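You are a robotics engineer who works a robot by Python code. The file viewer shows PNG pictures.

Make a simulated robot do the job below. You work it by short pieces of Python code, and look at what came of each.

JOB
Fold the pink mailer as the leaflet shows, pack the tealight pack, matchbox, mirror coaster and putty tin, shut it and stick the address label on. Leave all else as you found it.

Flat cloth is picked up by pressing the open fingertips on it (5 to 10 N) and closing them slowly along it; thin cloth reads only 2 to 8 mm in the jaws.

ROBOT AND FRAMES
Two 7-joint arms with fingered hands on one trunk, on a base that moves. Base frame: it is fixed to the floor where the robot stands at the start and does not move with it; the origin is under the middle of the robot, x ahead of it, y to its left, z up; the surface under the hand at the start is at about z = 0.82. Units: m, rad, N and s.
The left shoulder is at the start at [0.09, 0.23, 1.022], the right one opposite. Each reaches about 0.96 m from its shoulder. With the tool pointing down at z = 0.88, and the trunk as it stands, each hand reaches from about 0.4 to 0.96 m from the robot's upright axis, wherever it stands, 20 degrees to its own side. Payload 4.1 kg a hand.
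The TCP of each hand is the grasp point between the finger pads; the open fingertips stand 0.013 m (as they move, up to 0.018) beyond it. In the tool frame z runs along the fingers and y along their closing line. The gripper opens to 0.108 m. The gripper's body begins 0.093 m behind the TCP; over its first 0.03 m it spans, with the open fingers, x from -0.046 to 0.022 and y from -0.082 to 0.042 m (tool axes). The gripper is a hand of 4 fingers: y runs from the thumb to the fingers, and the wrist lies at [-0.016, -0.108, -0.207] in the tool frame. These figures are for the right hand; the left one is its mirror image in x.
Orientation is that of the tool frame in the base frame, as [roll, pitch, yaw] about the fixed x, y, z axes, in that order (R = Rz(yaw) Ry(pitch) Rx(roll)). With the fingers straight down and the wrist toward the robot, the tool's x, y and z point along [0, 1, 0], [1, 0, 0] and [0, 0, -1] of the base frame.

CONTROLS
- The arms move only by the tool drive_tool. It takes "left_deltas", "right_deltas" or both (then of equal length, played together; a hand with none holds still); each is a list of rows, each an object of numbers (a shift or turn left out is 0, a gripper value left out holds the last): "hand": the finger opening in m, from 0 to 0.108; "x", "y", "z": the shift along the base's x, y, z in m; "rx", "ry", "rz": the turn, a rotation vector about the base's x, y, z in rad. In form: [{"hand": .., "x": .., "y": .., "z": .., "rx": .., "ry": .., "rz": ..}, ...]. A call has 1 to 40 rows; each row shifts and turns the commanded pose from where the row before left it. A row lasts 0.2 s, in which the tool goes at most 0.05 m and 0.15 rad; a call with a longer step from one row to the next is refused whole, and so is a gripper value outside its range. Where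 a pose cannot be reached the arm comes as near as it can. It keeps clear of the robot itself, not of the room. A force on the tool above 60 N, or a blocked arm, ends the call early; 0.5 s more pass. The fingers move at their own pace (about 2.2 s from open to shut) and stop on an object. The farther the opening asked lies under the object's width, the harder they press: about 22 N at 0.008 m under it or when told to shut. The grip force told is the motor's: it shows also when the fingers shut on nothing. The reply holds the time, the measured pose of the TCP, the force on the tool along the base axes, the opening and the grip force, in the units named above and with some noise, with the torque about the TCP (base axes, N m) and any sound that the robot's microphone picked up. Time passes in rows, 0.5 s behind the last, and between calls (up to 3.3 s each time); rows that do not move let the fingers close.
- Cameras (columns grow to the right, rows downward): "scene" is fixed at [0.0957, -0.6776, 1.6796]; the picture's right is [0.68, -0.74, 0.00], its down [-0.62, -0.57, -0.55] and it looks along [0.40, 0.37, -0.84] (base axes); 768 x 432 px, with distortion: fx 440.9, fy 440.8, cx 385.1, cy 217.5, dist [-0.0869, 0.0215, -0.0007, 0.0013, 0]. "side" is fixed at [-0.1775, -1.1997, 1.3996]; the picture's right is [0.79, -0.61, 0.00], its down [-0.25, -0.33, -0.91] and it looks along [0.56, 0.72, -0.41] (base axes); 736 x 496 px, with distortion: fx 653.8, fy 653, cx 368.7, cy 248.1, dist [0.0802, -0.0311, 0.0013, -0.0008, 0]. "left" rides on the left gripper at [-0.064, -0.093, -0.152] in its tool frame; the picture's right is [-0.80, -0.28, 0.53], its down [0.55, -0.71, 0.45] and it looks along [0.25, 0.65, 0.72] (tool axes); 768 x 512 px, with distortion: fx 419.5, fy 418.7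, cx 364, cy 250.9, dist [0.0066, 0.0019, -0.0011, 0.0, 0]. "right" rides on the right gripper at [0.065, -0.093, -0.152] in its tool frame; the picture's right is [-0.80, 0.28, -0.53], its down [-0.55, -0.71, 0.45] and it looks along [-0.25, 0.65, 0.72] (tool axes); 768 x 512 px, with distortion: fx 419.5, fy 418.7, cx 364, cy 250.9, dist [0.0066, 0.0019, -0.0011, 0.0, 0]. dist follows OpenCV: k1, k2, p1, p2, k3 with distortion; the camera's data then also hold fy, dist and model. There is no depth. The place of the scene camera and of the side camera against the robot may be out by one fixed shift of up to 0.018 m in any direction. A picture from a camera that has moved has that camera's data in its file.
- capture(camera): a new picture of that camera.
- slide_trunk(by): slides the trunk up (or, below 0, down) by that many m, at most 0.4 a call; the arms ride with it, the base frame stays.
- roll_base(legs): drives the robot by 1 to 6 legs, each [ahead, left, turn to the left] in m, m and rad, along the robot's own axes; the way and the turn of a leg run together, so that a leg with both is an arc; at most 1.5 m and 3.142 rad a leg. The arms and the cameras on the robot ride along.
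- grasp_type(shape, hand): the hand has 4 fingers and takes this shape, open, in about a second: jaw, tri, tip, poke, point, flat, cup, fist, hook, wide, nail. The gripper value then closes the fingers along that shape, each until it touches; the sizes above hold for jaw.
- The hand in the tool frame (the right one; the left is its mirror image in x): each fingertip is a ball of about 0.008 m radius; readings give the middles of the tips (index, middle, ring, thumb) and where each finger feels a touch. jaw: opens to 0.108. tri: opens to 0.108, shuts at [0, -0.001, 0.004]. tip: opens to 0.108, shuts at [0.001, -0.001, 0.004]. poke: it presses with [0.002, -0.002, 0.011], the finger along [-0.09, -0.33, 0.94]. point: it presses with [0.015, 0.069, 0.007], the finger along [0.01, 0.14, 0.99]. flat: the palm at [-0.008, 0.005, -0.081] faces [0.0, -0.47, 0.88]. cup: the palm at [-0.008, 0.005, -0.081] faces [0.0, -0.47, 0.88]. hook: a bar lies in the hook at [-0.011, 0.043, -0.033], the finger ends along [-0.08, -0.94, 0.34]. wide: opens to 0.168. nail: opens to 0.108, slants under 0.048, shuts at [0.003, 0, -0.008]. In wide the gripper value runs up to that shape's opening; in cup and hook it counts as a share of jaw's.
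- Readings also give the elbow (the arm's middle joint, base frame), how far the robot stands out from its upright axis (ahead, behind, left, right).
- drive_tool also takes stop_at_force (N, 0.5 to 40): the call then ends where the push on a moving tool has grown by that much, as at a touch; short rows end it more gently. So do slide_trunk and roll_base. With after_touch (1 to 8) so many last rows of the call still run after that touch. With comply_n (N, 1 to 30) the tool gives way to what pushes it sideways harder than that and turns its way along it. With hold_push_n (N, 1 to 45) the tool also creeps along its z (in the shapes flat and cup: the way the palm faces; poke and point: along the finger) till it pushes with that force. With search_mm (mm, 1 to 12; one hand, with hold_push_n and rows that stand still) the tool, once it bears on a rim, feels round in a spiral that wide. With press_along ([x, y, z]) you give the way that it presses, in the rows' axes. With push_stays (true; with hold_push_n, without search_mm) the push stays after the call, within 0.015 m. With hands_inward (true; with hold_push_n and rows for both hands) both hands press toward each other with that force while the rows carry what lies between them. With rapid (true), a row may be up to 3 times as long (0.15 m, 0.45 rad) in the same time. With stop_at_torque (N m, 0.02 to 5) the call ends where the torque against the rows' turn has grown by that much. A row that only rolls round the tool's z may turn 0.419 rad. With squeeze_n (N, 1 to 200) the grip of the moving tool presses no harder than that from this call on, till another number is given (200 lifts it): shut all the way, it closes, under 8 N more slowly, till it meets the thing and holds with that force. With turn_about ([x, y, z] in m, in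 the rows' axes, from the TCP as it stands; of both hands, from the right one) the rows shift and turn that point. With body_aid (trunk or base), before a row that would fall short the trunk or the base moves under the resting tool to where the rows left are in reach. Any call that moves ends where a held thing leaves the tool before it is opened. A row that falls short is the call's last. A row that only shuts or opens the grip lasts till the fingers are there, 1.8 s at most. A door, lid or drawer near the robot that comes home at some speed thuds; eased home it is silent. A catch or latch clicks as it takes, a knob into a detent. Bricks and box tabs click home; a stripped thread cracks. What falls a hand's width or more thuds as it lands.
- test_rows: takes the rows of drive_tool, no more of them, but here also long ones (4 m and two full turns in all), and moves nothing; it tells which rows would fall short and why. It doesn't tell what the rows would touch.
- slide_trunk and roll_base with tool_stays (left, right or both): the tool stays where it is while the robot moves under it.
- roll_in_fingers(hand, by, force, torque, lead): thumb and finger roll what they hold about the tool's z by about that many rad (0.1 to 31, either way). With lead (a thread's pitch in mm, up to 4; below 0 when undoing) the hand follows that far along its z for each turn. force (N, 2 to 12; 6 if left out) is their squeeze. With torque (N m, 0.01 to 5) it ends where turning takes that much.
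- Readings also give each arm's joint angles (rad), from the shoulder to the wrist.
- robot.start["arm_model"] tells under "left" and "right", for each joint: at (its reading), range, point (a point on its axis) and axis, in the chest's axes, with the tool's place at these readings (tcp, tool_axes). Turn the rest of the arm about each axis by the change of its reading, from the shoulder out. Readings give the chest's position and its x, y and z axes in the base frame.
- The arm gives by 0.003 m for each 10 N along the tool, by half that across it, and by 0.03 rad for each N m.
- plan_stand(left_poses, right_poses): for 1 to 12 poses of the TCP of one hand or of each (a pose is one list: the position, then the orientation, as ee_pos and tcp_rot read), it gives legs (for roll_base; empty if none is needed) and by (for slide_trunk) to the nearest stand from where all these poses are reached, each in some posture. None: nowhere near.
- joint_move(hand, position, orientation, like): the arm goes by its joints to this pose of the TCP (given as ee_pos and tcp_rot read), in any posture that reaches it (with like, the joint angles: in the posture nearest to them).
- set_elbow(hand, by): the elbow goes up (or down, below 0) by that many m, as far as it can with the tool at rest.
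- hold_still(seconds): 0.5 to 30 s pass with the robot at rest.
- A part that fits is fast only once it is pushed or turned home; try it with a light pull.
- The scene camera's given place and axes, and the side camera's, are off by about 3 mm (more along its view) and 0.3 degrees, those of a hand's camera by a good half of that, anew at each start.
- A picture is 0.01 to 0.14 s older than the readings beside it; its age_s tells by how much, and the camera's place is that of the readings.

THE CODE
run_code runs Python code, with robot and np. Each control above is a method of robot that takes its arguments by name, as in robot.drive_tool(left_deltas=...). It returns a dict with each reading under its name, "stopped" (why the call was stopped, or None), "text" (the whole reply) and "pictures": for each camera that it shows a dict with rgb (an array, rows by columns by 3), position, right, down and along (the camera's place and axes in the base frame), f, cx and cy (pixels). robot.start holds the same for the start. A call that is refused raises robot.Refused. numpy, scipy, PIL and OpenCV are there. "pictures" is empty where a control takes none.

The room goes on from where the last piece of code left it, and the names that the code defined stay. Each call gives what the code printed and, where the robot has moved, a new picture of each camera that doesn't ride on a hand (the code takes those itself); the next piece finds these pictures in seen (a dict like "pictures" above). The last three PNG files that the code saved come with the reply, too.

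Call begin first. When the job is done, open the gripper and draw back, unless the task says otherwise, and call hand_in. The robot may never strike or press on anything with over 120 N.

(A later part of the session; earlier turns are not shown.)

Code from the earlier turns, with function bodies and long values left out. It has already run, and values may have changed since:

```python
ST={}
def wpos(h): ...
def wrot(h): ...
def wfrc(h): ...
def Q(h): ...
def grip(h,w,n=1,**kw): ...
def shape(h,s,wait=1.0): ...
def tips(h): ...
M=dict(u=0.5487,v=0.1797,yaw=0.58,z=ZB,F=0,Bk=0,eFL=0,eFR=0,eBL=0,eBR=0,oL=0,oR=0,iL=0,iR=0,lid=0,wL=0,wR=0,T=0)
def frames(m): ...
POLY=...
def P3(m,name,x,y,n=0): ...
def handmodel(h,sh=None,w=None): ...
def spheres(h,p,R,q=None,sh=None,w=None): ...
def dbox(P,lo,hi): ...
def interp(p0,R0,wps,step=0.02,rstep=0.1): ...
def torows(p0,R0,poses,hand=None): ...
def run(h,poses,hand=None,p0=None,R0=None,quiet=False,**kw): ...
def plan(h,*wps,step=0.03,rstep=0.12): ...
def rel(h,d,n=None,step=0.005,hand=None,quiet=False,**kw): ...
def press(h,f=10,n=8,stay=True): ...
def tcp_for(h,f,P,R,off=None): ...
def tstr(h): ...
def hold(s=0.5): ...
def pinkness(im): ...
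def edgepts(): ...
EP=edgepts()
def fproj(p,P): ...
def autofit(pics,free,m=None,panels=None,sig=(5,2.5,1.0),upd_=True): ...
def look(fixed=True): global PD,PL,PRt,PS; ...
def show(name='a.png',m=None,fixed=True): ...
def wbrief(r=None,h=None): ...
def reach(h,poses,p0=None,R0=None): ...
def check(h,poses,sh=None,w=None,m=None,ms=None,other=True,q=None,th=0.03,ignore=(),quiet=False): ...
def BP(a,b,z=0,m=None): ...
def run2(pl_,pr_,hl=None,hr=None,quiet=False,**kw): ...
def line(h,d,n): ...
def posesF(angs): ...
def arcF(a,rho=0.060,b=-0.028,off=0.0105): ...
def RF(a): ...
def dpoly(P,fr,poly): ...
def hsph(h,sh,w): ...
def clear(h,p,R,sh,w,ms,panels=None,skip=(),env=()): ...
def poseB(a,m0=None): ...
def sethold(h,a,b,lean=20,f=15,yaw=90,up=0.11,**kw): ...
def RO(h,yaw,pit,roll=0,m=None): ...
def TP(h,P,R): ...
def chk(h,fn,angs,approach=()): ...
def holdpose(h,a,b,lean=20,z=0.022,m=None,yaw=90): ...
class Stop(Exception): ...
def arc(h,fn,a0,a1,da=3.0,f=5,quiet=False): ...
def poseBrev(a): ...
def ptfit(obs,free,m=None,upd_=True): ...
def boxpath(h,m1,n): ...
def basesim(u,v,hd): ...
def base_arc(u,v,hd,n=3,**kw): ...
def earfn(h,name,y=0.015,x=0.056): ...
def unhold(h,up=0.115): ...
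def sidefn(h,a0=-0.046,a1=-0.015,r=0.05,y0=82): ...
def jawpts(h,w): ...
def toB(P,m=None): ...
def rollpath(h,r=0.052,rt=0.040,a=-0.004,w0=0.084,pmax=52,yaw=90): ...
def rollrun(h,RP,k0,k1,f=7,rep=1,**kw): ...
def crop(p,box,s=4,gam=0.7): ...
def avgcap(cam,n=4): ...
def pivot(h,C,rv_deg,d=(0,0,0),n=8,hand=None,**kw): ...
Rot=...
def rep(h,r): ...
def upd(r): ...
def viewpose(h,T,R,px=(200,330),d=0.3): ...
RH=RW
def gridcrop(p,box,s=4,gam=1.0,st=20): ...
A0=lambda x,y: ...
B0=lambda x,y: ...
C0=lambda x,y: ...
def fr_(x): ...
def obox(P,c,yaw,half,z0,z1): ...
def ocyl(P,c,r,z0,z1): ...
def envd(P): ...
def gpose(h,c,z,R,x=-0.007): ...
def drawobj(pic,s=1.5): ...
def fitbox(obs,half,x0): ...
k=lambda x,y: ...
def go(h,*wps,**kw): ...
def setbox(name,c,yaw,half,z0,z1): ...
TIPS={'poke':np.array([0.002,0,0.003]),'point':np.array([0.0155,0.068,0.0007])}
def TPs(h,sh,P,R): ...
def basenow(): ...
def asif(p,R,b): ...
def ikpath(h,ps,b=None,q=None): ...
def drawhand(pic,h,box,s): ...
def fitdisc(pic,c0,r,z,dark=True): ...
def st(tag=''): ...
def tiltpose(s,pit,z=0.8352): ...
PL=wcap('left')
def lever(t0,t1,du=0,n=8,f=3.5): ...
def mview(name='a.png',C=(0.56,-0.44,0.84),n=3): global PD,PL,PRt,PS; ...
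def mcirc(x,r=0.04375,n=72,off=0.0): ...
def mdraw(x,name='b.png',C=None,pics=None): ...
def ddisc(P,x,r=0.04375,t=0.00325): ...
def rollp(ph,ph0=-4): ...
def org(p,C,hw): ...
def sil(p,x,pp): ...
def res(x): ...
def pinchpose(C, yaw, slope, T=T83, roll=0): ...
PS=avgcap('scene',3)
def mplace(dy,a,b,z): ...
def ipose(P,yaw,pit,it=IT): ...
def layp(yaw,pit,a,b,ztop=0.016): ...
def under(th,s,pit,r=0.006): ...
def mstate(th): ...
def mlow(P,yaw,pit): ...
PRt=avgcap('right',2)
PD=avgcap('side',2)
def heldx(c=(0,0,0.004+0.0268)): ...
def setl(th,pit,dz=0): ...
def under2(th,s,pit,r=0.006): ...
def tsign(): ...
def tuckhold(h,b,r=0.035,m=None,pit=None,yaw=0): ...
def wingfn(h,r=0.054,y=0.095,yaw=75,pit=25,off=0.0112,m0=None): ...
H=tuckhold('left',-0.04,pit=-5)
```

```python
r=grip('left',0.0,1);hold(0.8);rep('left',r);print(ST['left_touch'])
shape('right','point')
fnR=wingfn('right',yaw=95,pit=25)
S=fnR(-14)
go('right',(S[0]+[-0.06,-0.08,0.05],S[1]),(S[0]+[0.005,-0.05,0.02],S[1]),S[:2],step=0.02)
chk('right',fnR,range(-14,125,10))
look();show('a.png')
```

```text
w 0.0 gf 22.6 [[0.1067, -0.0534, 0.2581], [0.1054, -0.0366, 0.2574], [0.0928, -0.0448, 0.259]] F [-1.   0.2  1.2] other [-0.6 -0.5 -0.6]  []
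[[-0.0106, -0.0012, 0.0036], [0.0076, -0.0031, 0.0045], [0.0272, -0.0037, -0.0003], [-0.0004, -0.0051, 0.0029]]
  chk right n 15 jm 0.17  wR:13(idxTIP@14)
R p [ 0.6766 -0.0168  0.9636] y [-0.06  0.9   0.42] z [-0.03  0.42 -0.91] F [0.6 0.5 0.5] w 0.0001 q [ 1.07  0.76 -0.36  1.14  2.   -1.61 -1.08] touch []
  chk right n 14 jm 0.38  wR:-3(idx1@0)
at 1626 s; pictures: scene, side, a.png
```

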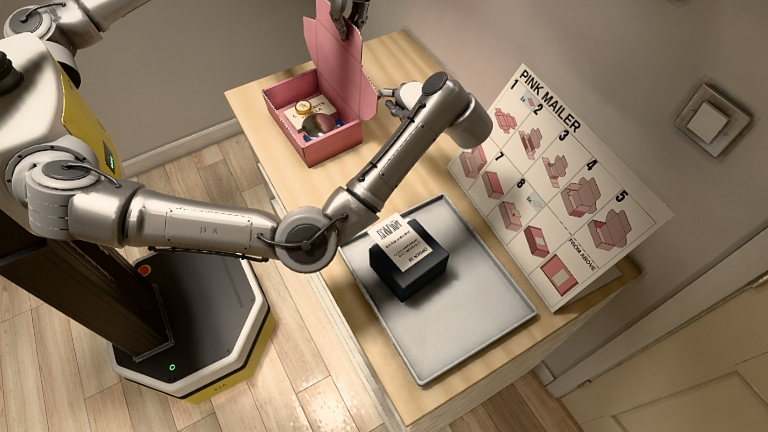

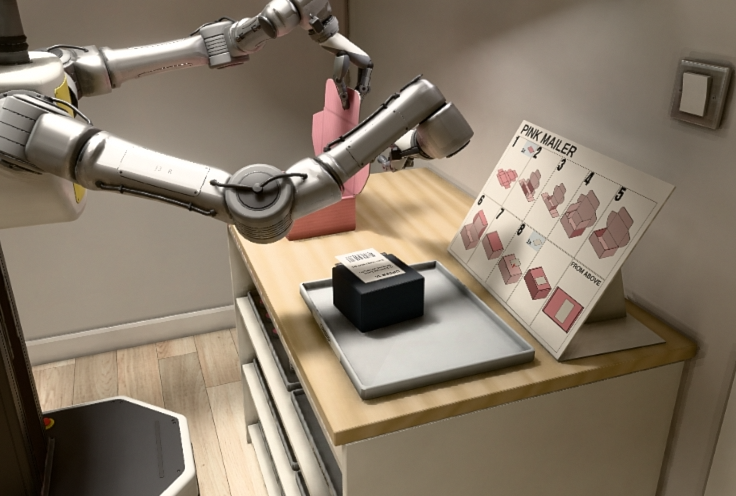

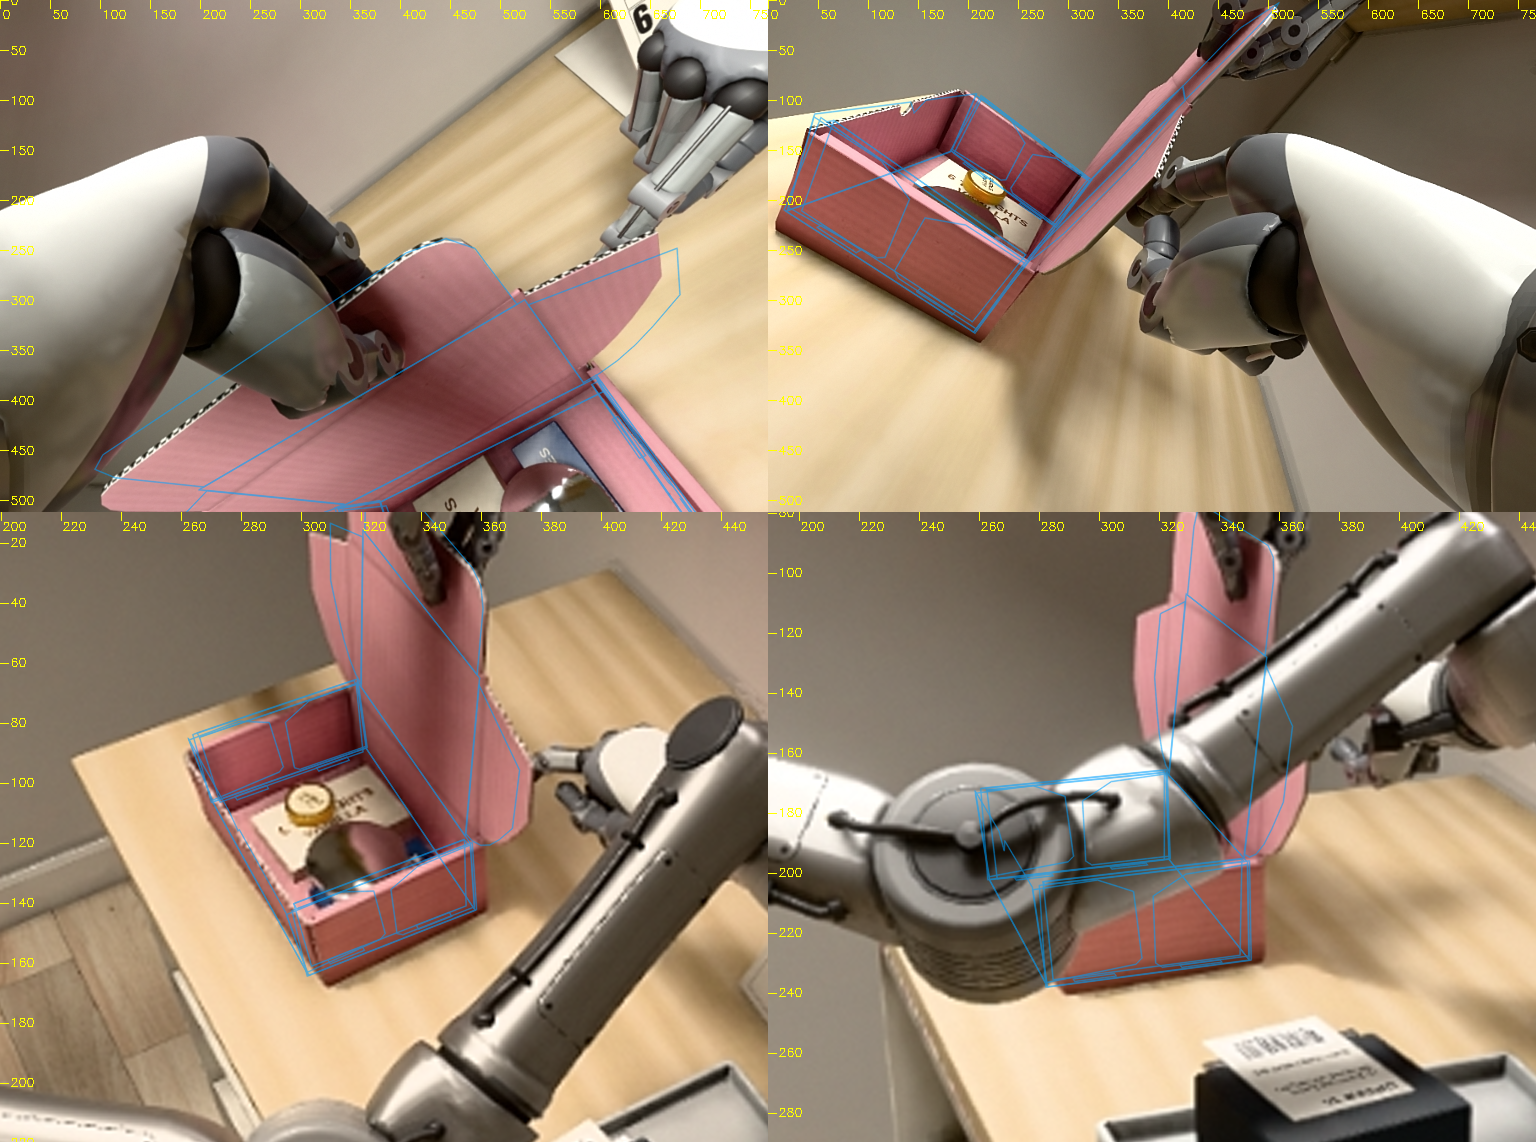

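```python
m=dict(M,yaw=4,v=0.195,u=0.547)
autofit([PL,PRt,PS,PD],['u','v','yaw','lid','T'],m=m);show('a.png');print(toB(tips('right'))[0],toB(P3(M,'wR',0.054,0.095,-0.0112)))
```

```text
fit {'u': 0.5496, 'v': 0.1917, 'yaw': 4.0, 'lid': -4.6, 'T': -0.5} score 114.3
[ 0.0986 -0.1551  0.1687] [ 0.0958 -0.161   0.1715]
at 1626 s; pictures: a.png
```

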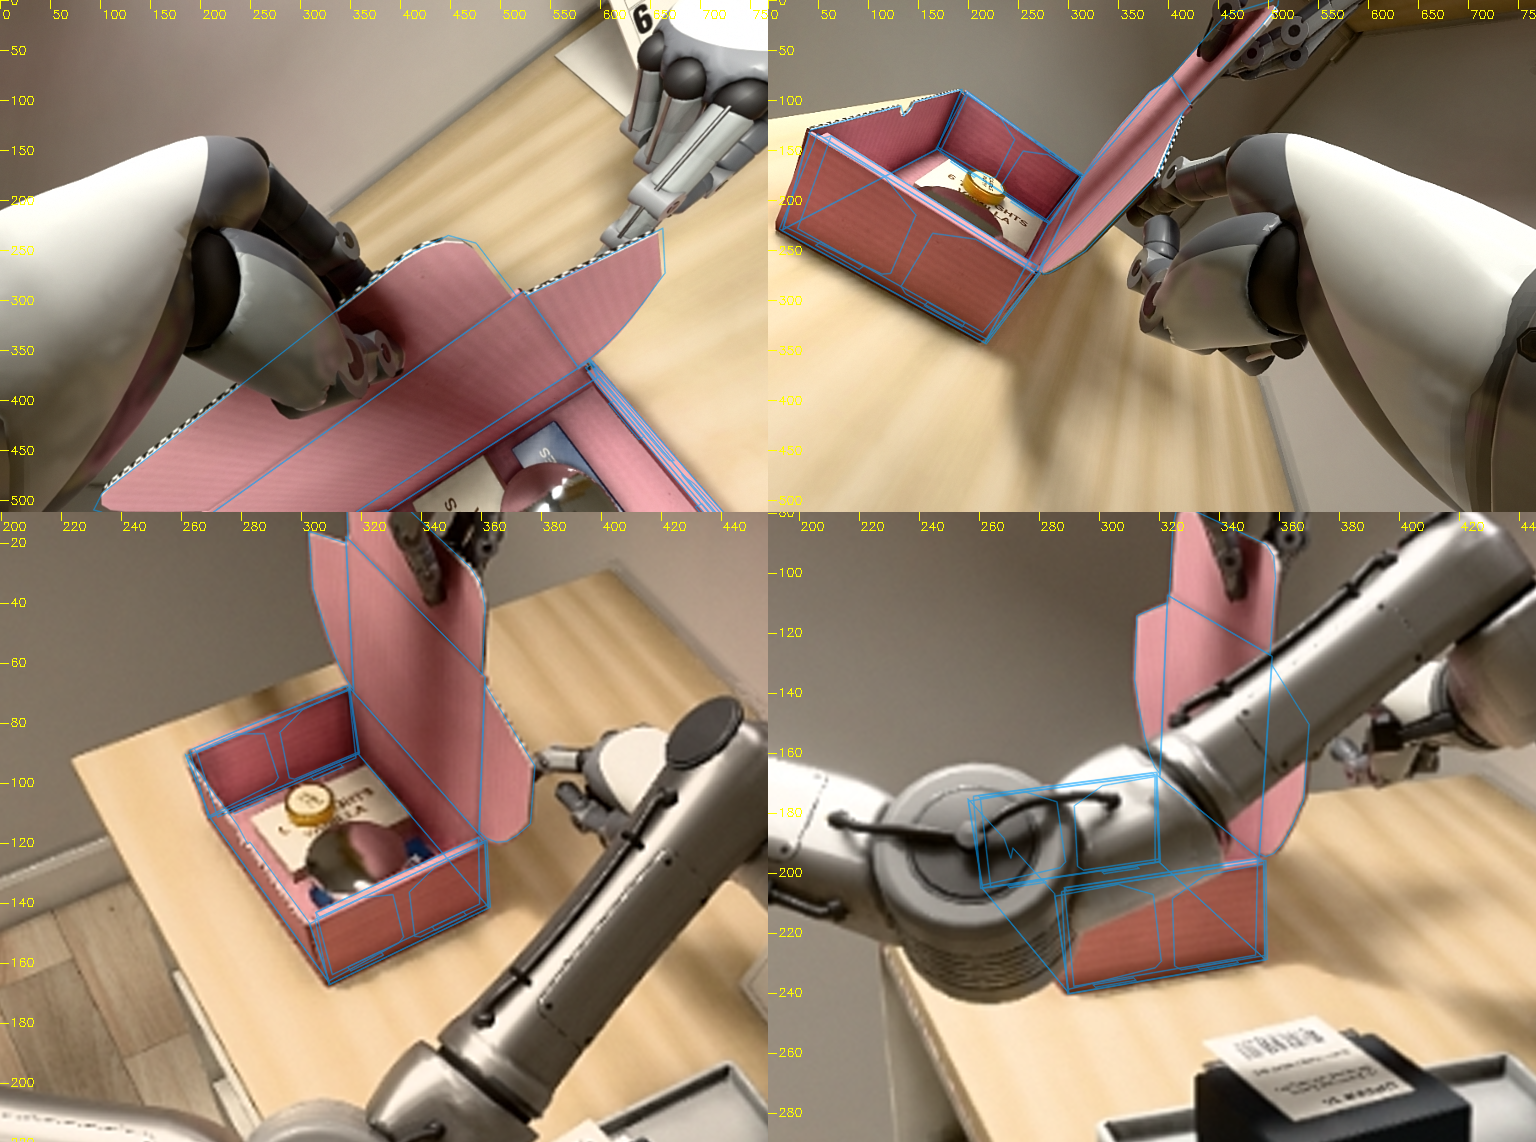

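```python
fnR=wingfn('right',yaw=91,pit=25)
r=arc('right',fnR,-3,50,da=4,f=7)
look();m=autofit([PL,PRt,PS,PD],['u','v','yaw','lid','T','wR'],m=dict(M,wR=42),upd_=False);show('a.png',m)
```

```text
50 [0.6114 0.0435 0.9991] F [ 1.6 -1.9 -1. ] other [-1.6  1.7 -0.7] [0.6496 0.1555 1.085 ] [[0.0194, 0.0739, -0.0017], None, None, None]  []
fit {'u': 0.5388, 'v': 0.2116, 'yaw': -4.6, 'lid': -10.0, 'T': 27.8, 'wR': 20.5} score 105.9
at 1630 s; pictures: scene, side, a.png
```

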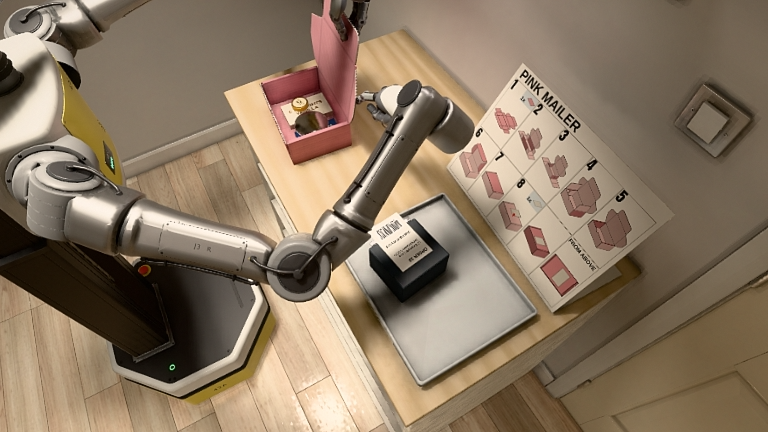

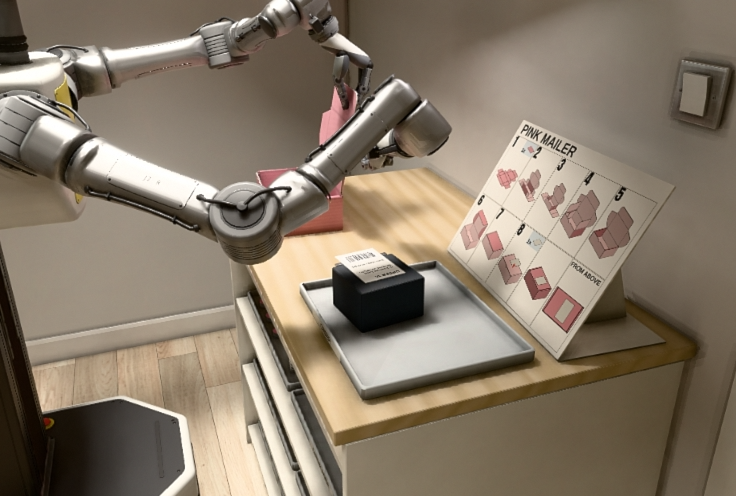

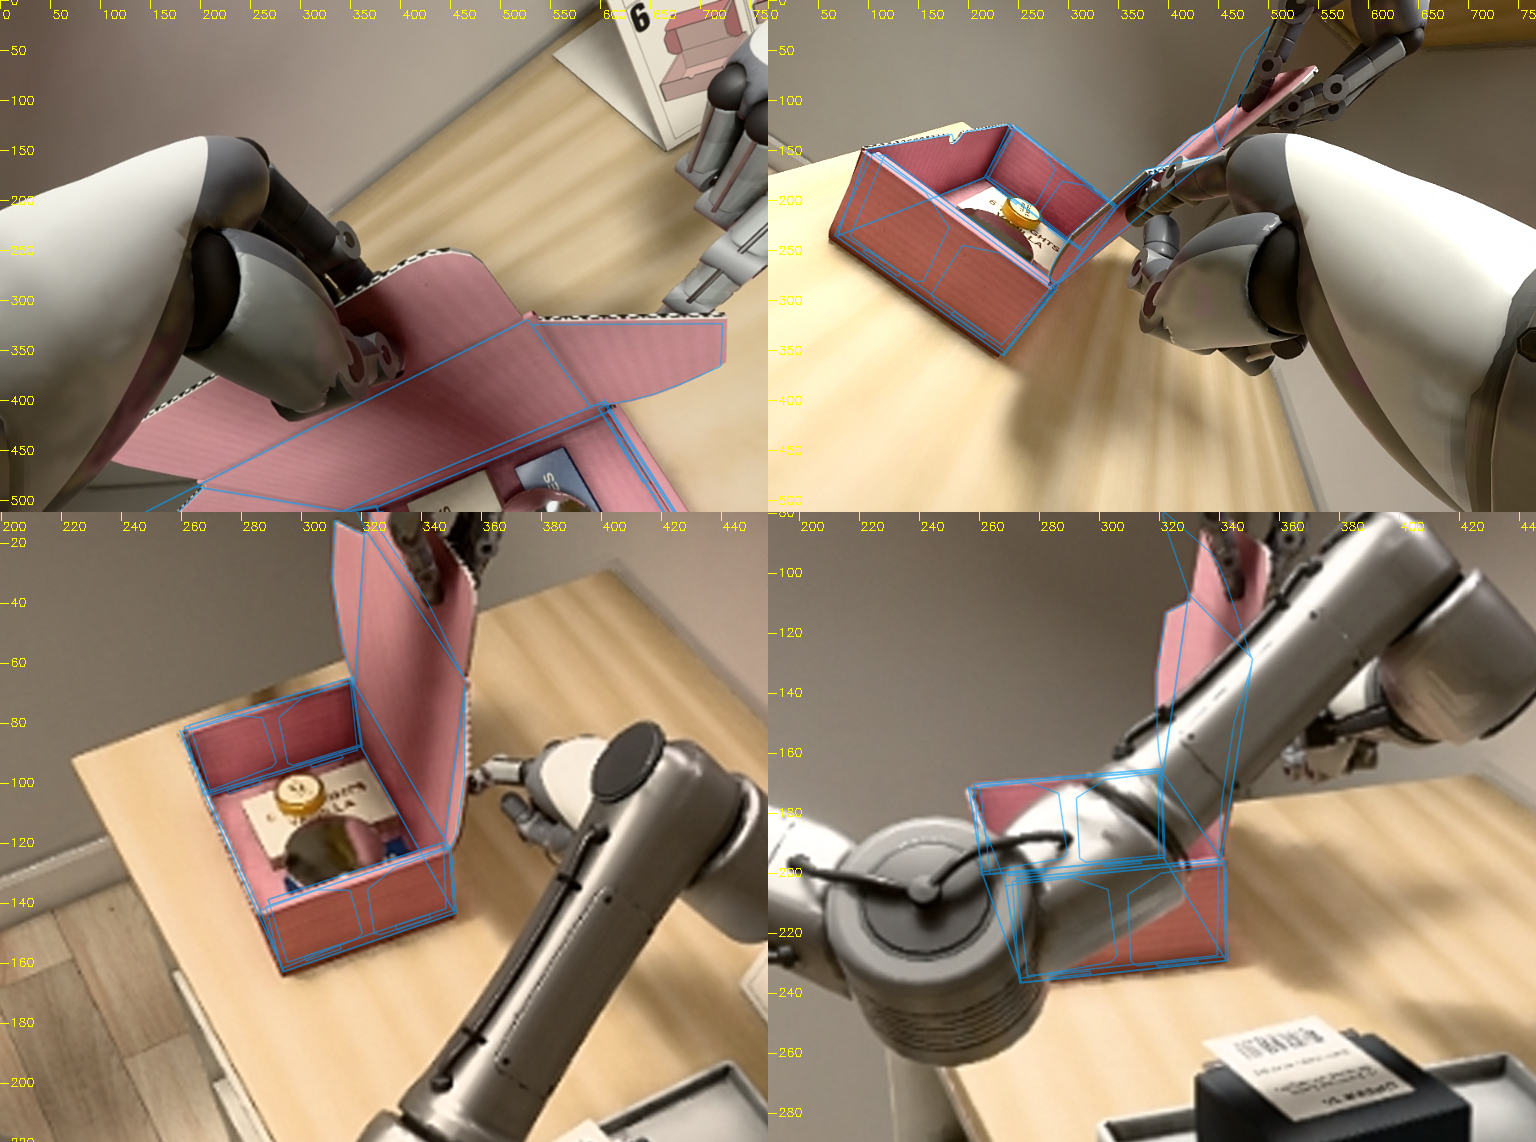

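```python
def inpanel(m,name,P):
    O,X,Y,N=frames(m)[name];return np.array([(P-O)@X,(P-O)@Y,(P-O)@N])
m=autofit([PL,PRt,PS,PD],['u','v','yaw','lid','wR'],m=dict(m,T=0));print(inpanel(M,'wR',tips('right')[0]),inpanel(M,'T',wpos('left')))
def wstep(h,a1,r=0.054,y=0.10,yaw=91,pit=25,free=None,f=7,name='a.png'):
    n='wR' if h=='right' else 'wL';a0=M[n];fn=wingfn(h,r=r,y=y,yaw=yaw,pit=pit)
    p0,R0=wpos(h),wrot(h);d0=p0-fn(a0)[0];N_=max(2,int(abs(a1-a0)/4));ps=[]
    for t in np.arange(1,N_+1)/N_:
        p,R,_=fn(a0+(a1-a0)*t);ps.append((p+d0*(1-t),R))
    ps=interp(p0,R0,ps,step=0.012,rstep=0.06)
    q,b=check(h,ps[-1:],ms=[dict(M,**{n:a1})],quiet=True)
    assert min(b[k_][0] for k_ in('other','leaflet','disp','wall'))>0.01,b
    r_=run(h,ps,quiet=True,stop_at_force=f);hold(0.6);o='left' if h=='right' else 'right'
    print('F',wfrc(h).round(1),'other',wfrc(o).round(1),ST[h+'_touch'],r_['stopped'])
    look();autofit([PL,PRt,PS,PD],free or['u','v','yaw','lid',n],m=dict(M,**{n:a1-4}));show(name);print('tip in wing',inpanel(M,n,tips(h)[0]).round(4))
    if r_['stopped']: raise Stop(r_['stopped'])
wstep('right',50,yaw=98)
```

```text
fit {'u': 0.5385, 'v': 0.21, 'yaw': -4.8, 'lid': -10.4, 'wR': 19.7} score 114.3
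[ 0.0525  0.0982 -0.0101] [ 0.0379 -0.0451 -0.0044]
F [ 2.4 -0.9 -0.8] other [-2.9  1.1  1. ] [[0.02, 0.0738, 0.0054], None, None, None] None
fit {'u': 0.533, 'v': 0.2148, 'yaw': -8.4, 'lid': -13.1, 'wR': 56.5} score 83.8
tip in wing [ 0.0431  0.1016 -0.0214]
at 1633 s; pictures: scene, side, a.png
```

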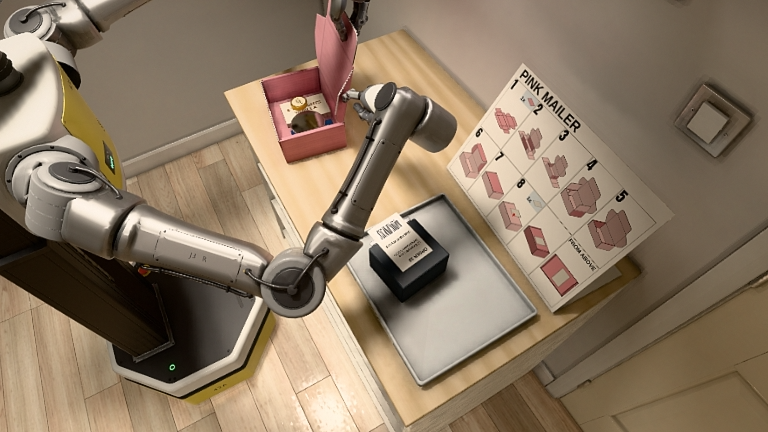

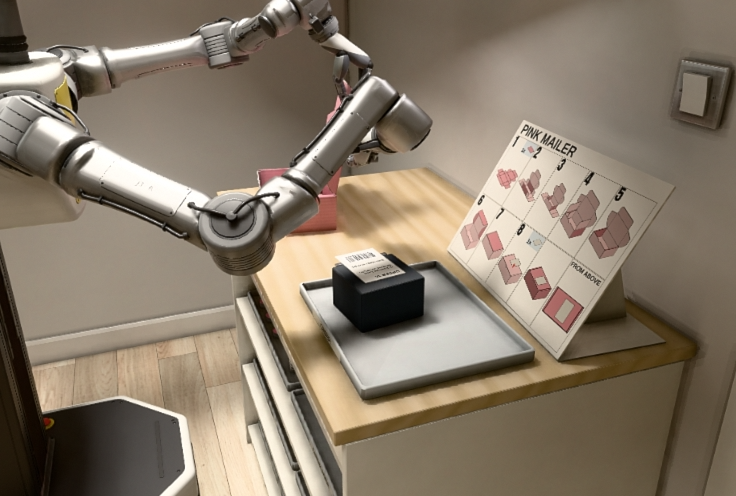

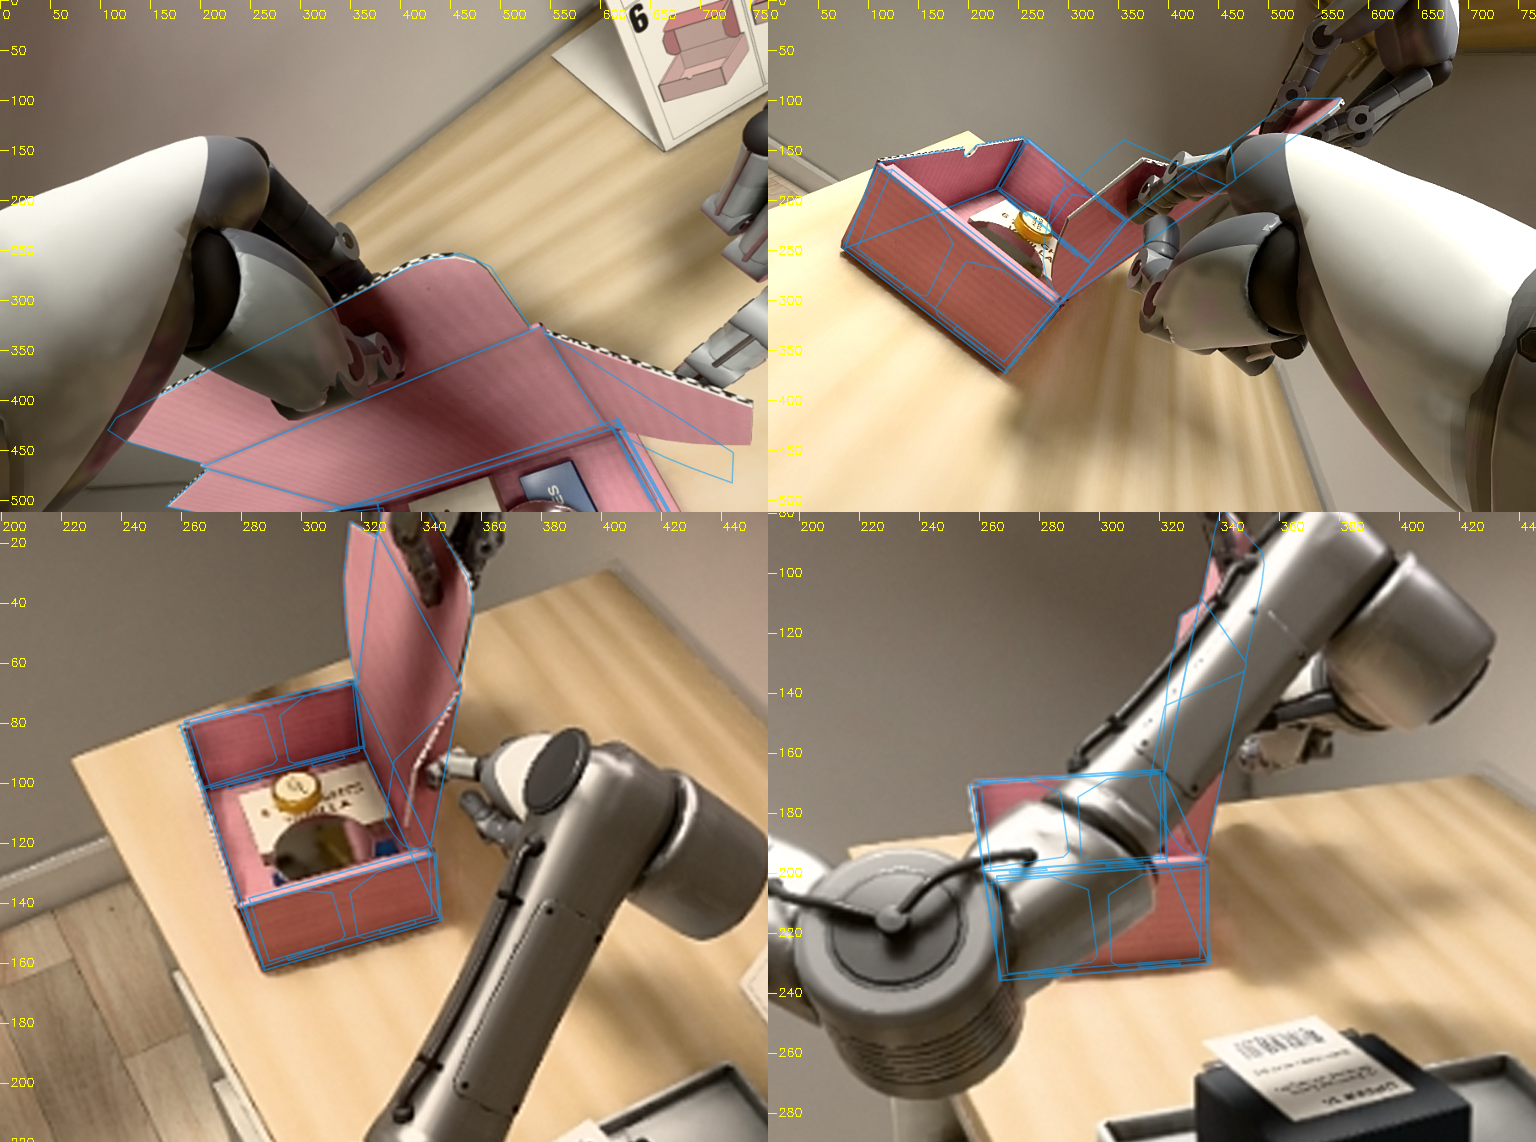

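```python
def angfromtip(h,n,off=-0.0102):
    A=np.arange(-20,140,0.25);T=tips(h)[0];e=[abs(inpanel(dict(M,**{n:a}),n,T)[2]-off)+(1 if inpanel(dict(M,**{n:a}),n,T)[0]<0 else 0) for a in A];return float(A[np.argmin(e)])
def wfit(h,name='a.png'):
    n='wR' if h=='right' else 'wL';look()
    autofit([PL,PRt,PS,PD],['u','v','yaw','lid'],panels=[k_ for k_ in EP if k_!=n]);M[n]=angfromtip(h,n)
    m=autofit([PL,PRt,PS,PD],[n],panels=[n],sig=(2,1),upd_=False);print(n,'from tip',M[n],inpanel(M,n,tips(h)[0]).round(4));show(name)
def wstep(h,a1,r=0.054,y=0.10,yaw=91,pit=25,f=7,name='a.png'):
    n='wR' if h=='right' else 'wL';a0=M[n];fn=wingfn(h,r=r,y=y,yaw=yaw,pit=pit,off=0.0102)
    p0,R0=wpos(h),wrot(h);tp=TIPS['point']*[1 if h=='right' else -1,1,1];d0=p0+R0.apply(tp)-fn(a0)[0]-fn(a0)[1].apply(tp);N_=max(2,int(abs(a1-a0)/4));ps=[];rv=(fn(a0)[1]*R0.inv()).as_rotvec()
    for t in np.arange(1,N_+1)/N_:
        p,R,_=fn(a0+(a1-a0)*t);Rt=Rot.from_rotvec(rv*t)*R0;ps.append((p+R.apply(tp)+d0*(1-t)-Rt.apply(tp),Rt))
    q,b=check(h,ps[-1:],ms=[dict(M,**{n:a1})],quiet=True)
    assert min(b[k_][0] for k_ in('other','leaflet','disp','wall'))>0.01,b
    r_=run(h,ps,quiet=True,stop_at_force=f);hold(0.6);o='left' if h=='right' else 'right'
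    print('F',wfrc(h).round(1),'other',wfrc(o).round(1),ST[h+'_touch'],r_['stopped'])
    wfit(h,name)
    if r_['stopped']: raise Stop(r_['stopped'])
wfit('right');wstep('right',75,r=0.056,yaw=98)
```

```text
fit {'u': 0.5327, 'v': 0.2151, 'yaw': -8.6, 'lid': -13.1} score 82.5
fit {'wR': 40.8} score 9.9
wR from tip 42.0 [ 0.0467  0.1018 -0.0103]
F [ 1.1 -1.  -1.2] other [-1.1  1.9 -0.6] [[0.0201, 0.0727, 0.0056], None, None, None] None
fit {'u': 0.5423, 'v': 0.2125, 'yaw': -5.8, 'lid': -9.3} score 71.2
fit {'wR': 75.3} score 4.7
wR from tip 74.5 [ 0.0652  0.1027 -0.0102]
at 1636 s; pictures: scene, side, a.png
```

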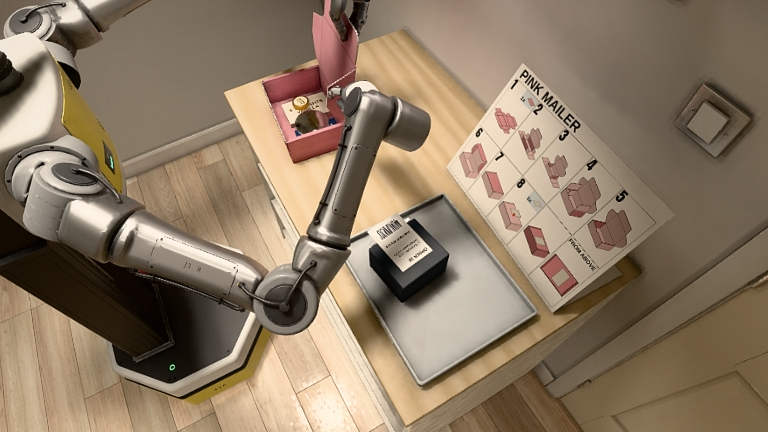

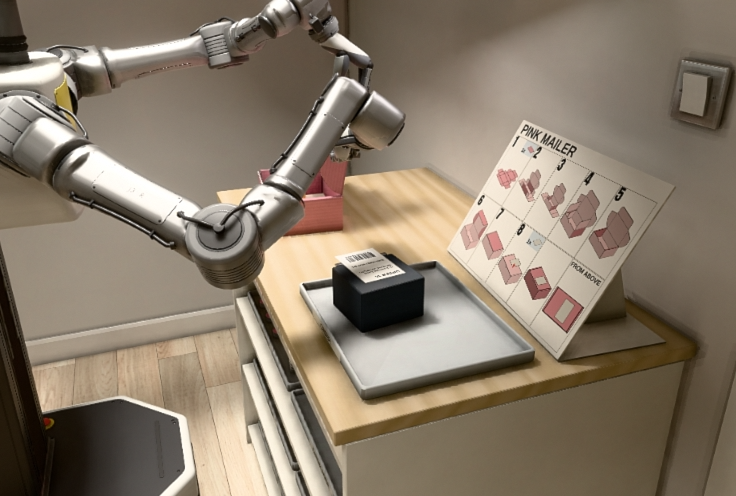

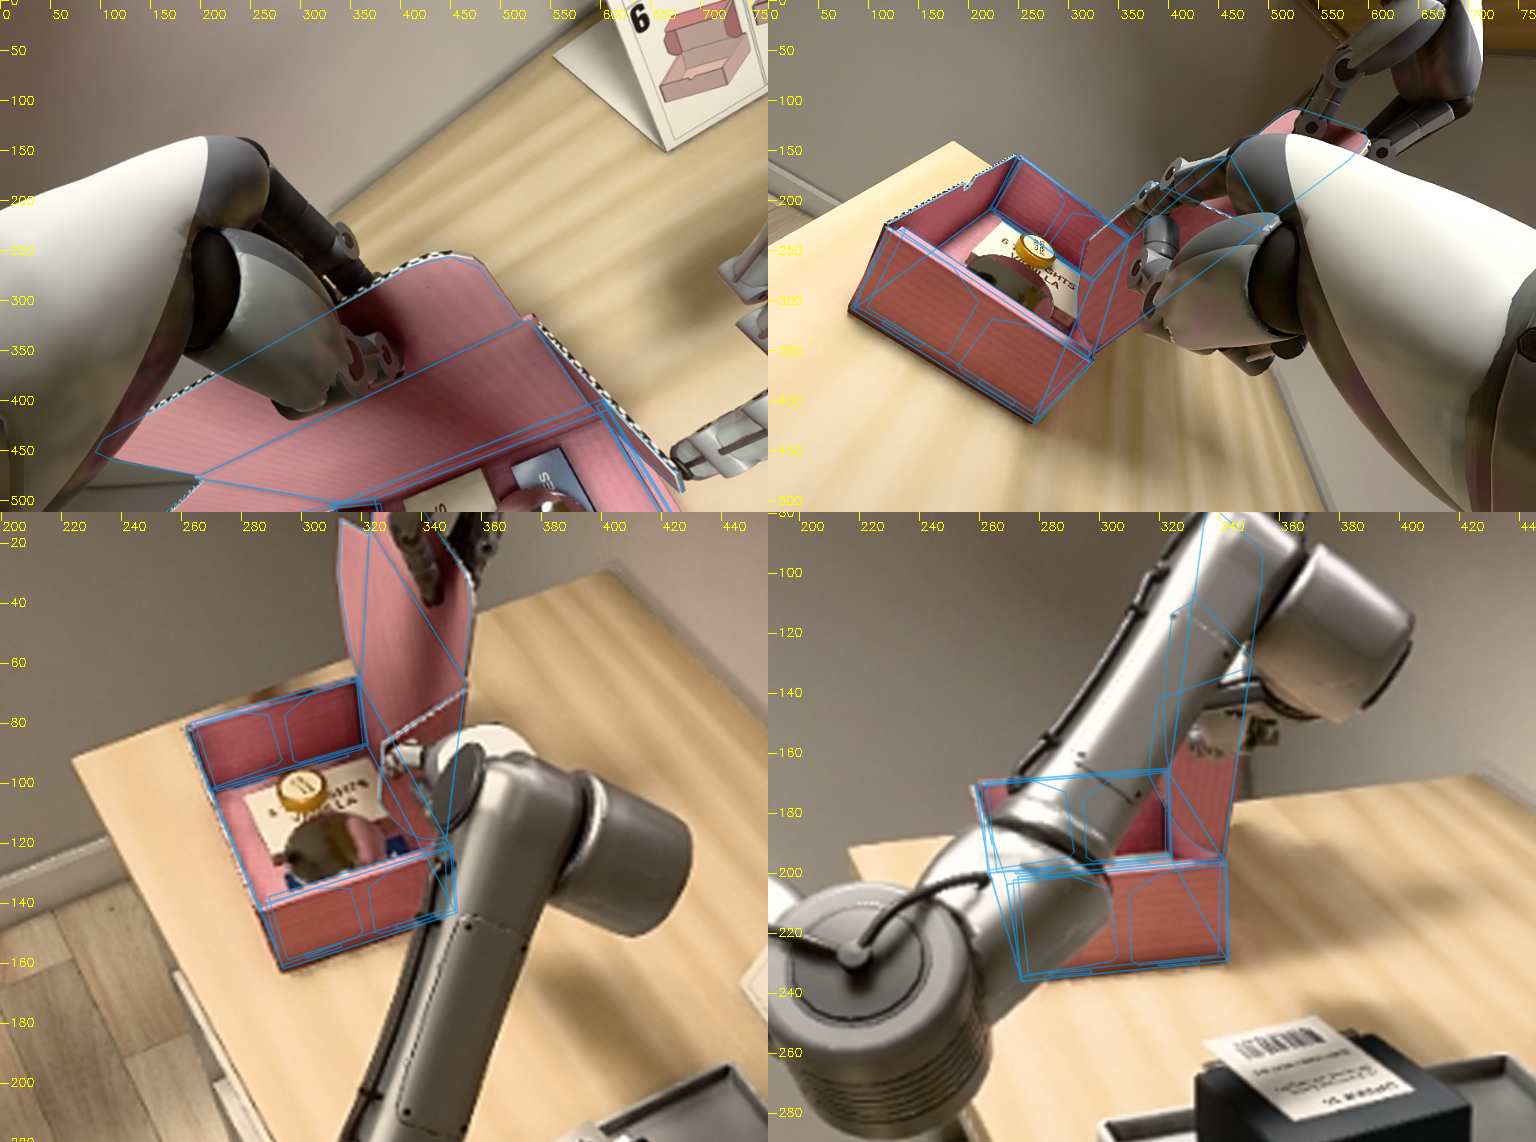

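```python
wstep('right',78,r=0.052,yaw=96);wstep('right',100,r=0.050,yaw=92)
```

```text
F [-0.4 -2.2  0.3] other [-0.4  1.2 -0.2] [[0.0107, 0.0755, 0.0046], None, None, None] None
fit {'u': 0.547, 'v': 0.2033, 'yaw': -2.0, 'lid': -6.9} score 93.6
fit {'wR': 85.7} score 4.3
wR from tip 85.5 [ 0.0591  0.1016 -0.0103]
F [-1.6 -1.7 -1.1] other [0.4 1.8 0.1] [[0.0126, 0.0741, 0.0051], None, None, None] None
fit {'u': 0.5496, 'v': 0.2025, 'yaw': -1.2, 'lid': -6.5} score 87.8
fit {'wR': 97.8} score 3.2
wR from tip 98.75 [ 0.052   0.0993 -0.0103]
at 1639 s; pictures: scene, side, a.png
```

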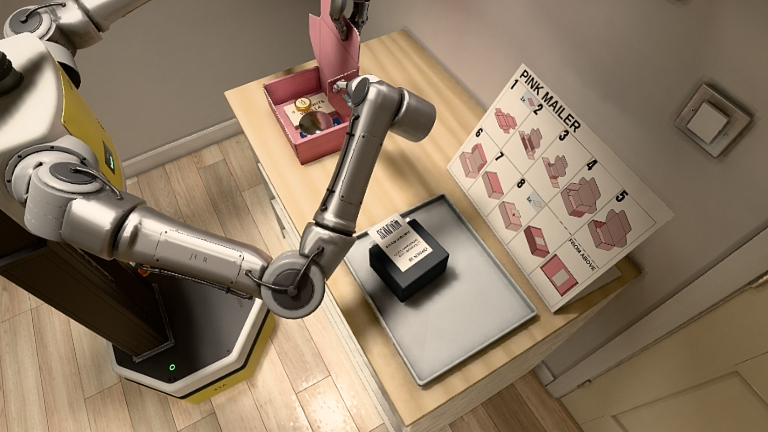

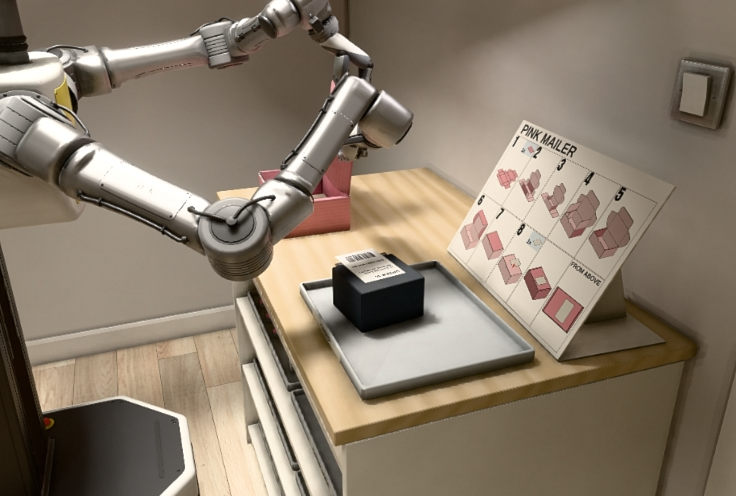

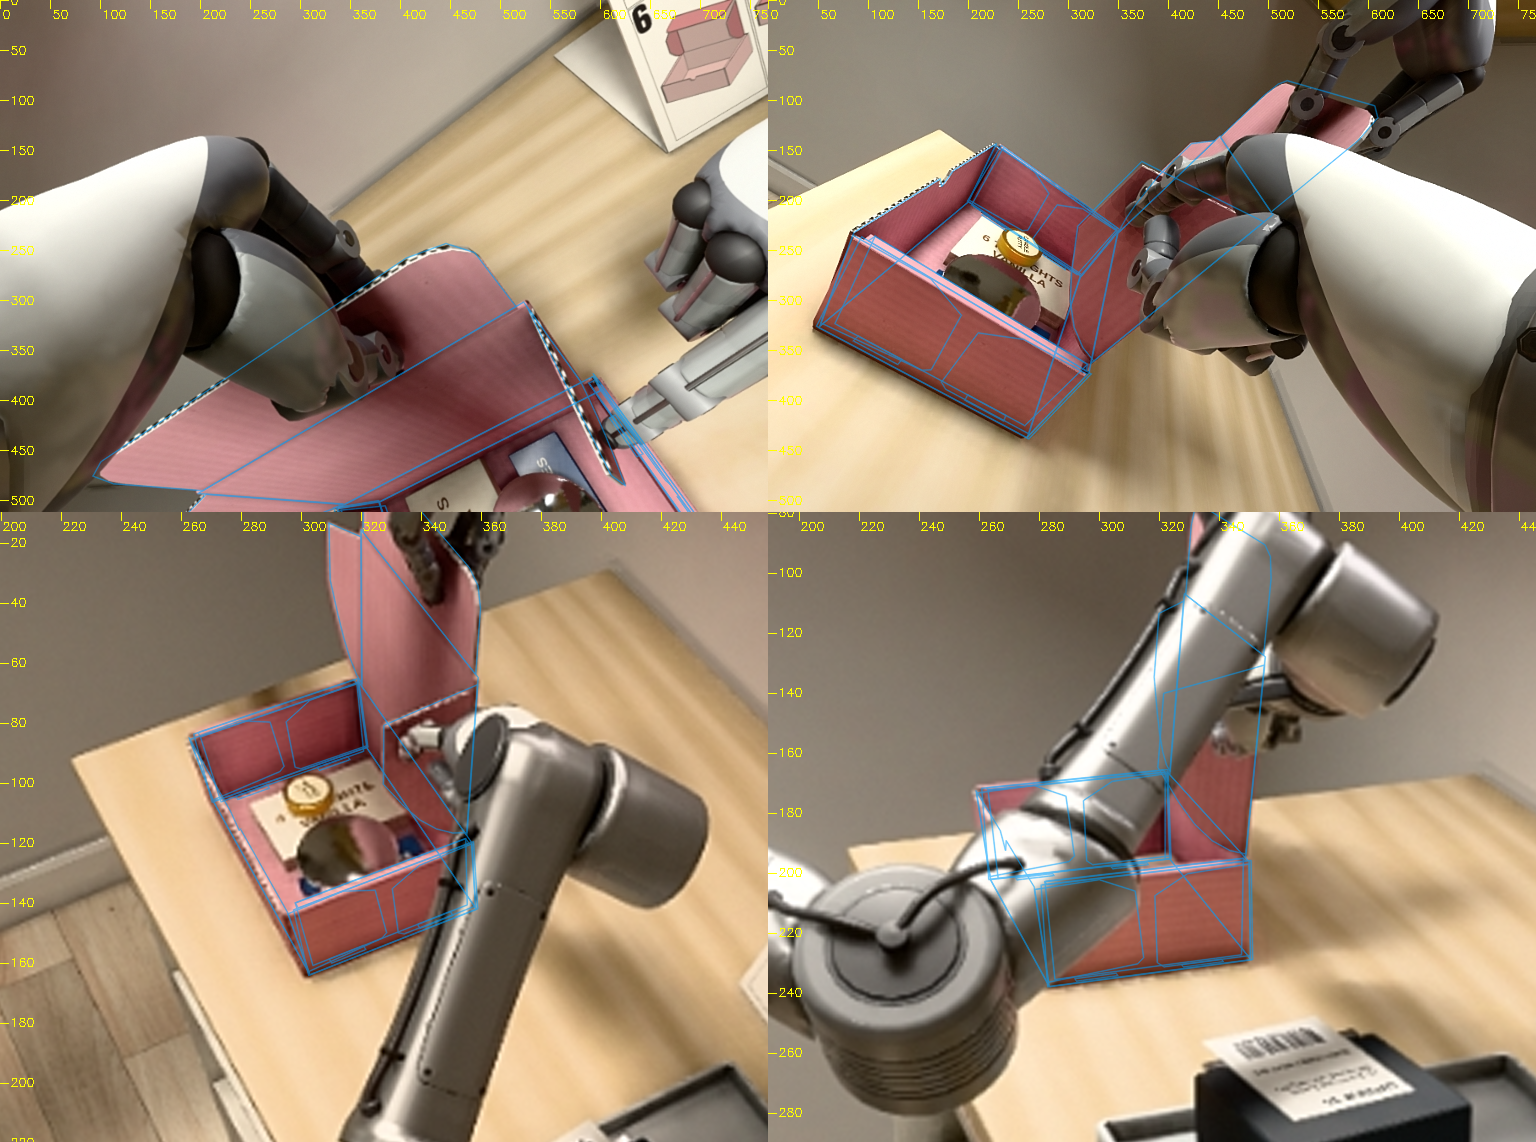

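```python
wstep('right',116,r=0.051,yaw=88,name='b.png')
def wback(h,a=70,r=0.052,yaw=90):
    n='wR' if h=='right' else 'wL';fn=wingfn(h,r=r,y=0.10,yaw=yaw,pit=25,off=0.0102)
    ps=[fn(x)[:2] for x in np.linspace(M[n],a,10)[1:]];run(h,ps,quiet=True);hold(1.0);look()
    autofit([PL,PRt,PS,PD],['u','v','yaw','lid'],panels=[k_ for k_ in EP if k_!=n]);autofit([PL,PRt,PS,PD],[n],m=dict(M,**{n:86}),panels=[n],sig=(5,2,1));show('a.png');print(ST[h+'_touch'])
wback('right')
```

```text
F [ 0.1 -2.3 -0.4] other [ 0.7  2.6 -0.9] [[0.0122, 0.0749, 0.006], None, None, None] None
fit {'u': 0.5502, 'v': 0.2037, 'yaw': -2.0, 'lid': -5.8} score 97.6
fit {'wR': 121.0} score 5.3
wR from tip 113.75 [ 0.0486  0.1005 -0.0101]
fit {'u': 0.5513, 'v': 0.2028, 'yaw': -1.8, 'lid': -5.5} score 94.7
fit {'wR': 89.8} score 2.5
None
at 1644 s; pictures: scene, side, b.png, a.png
```

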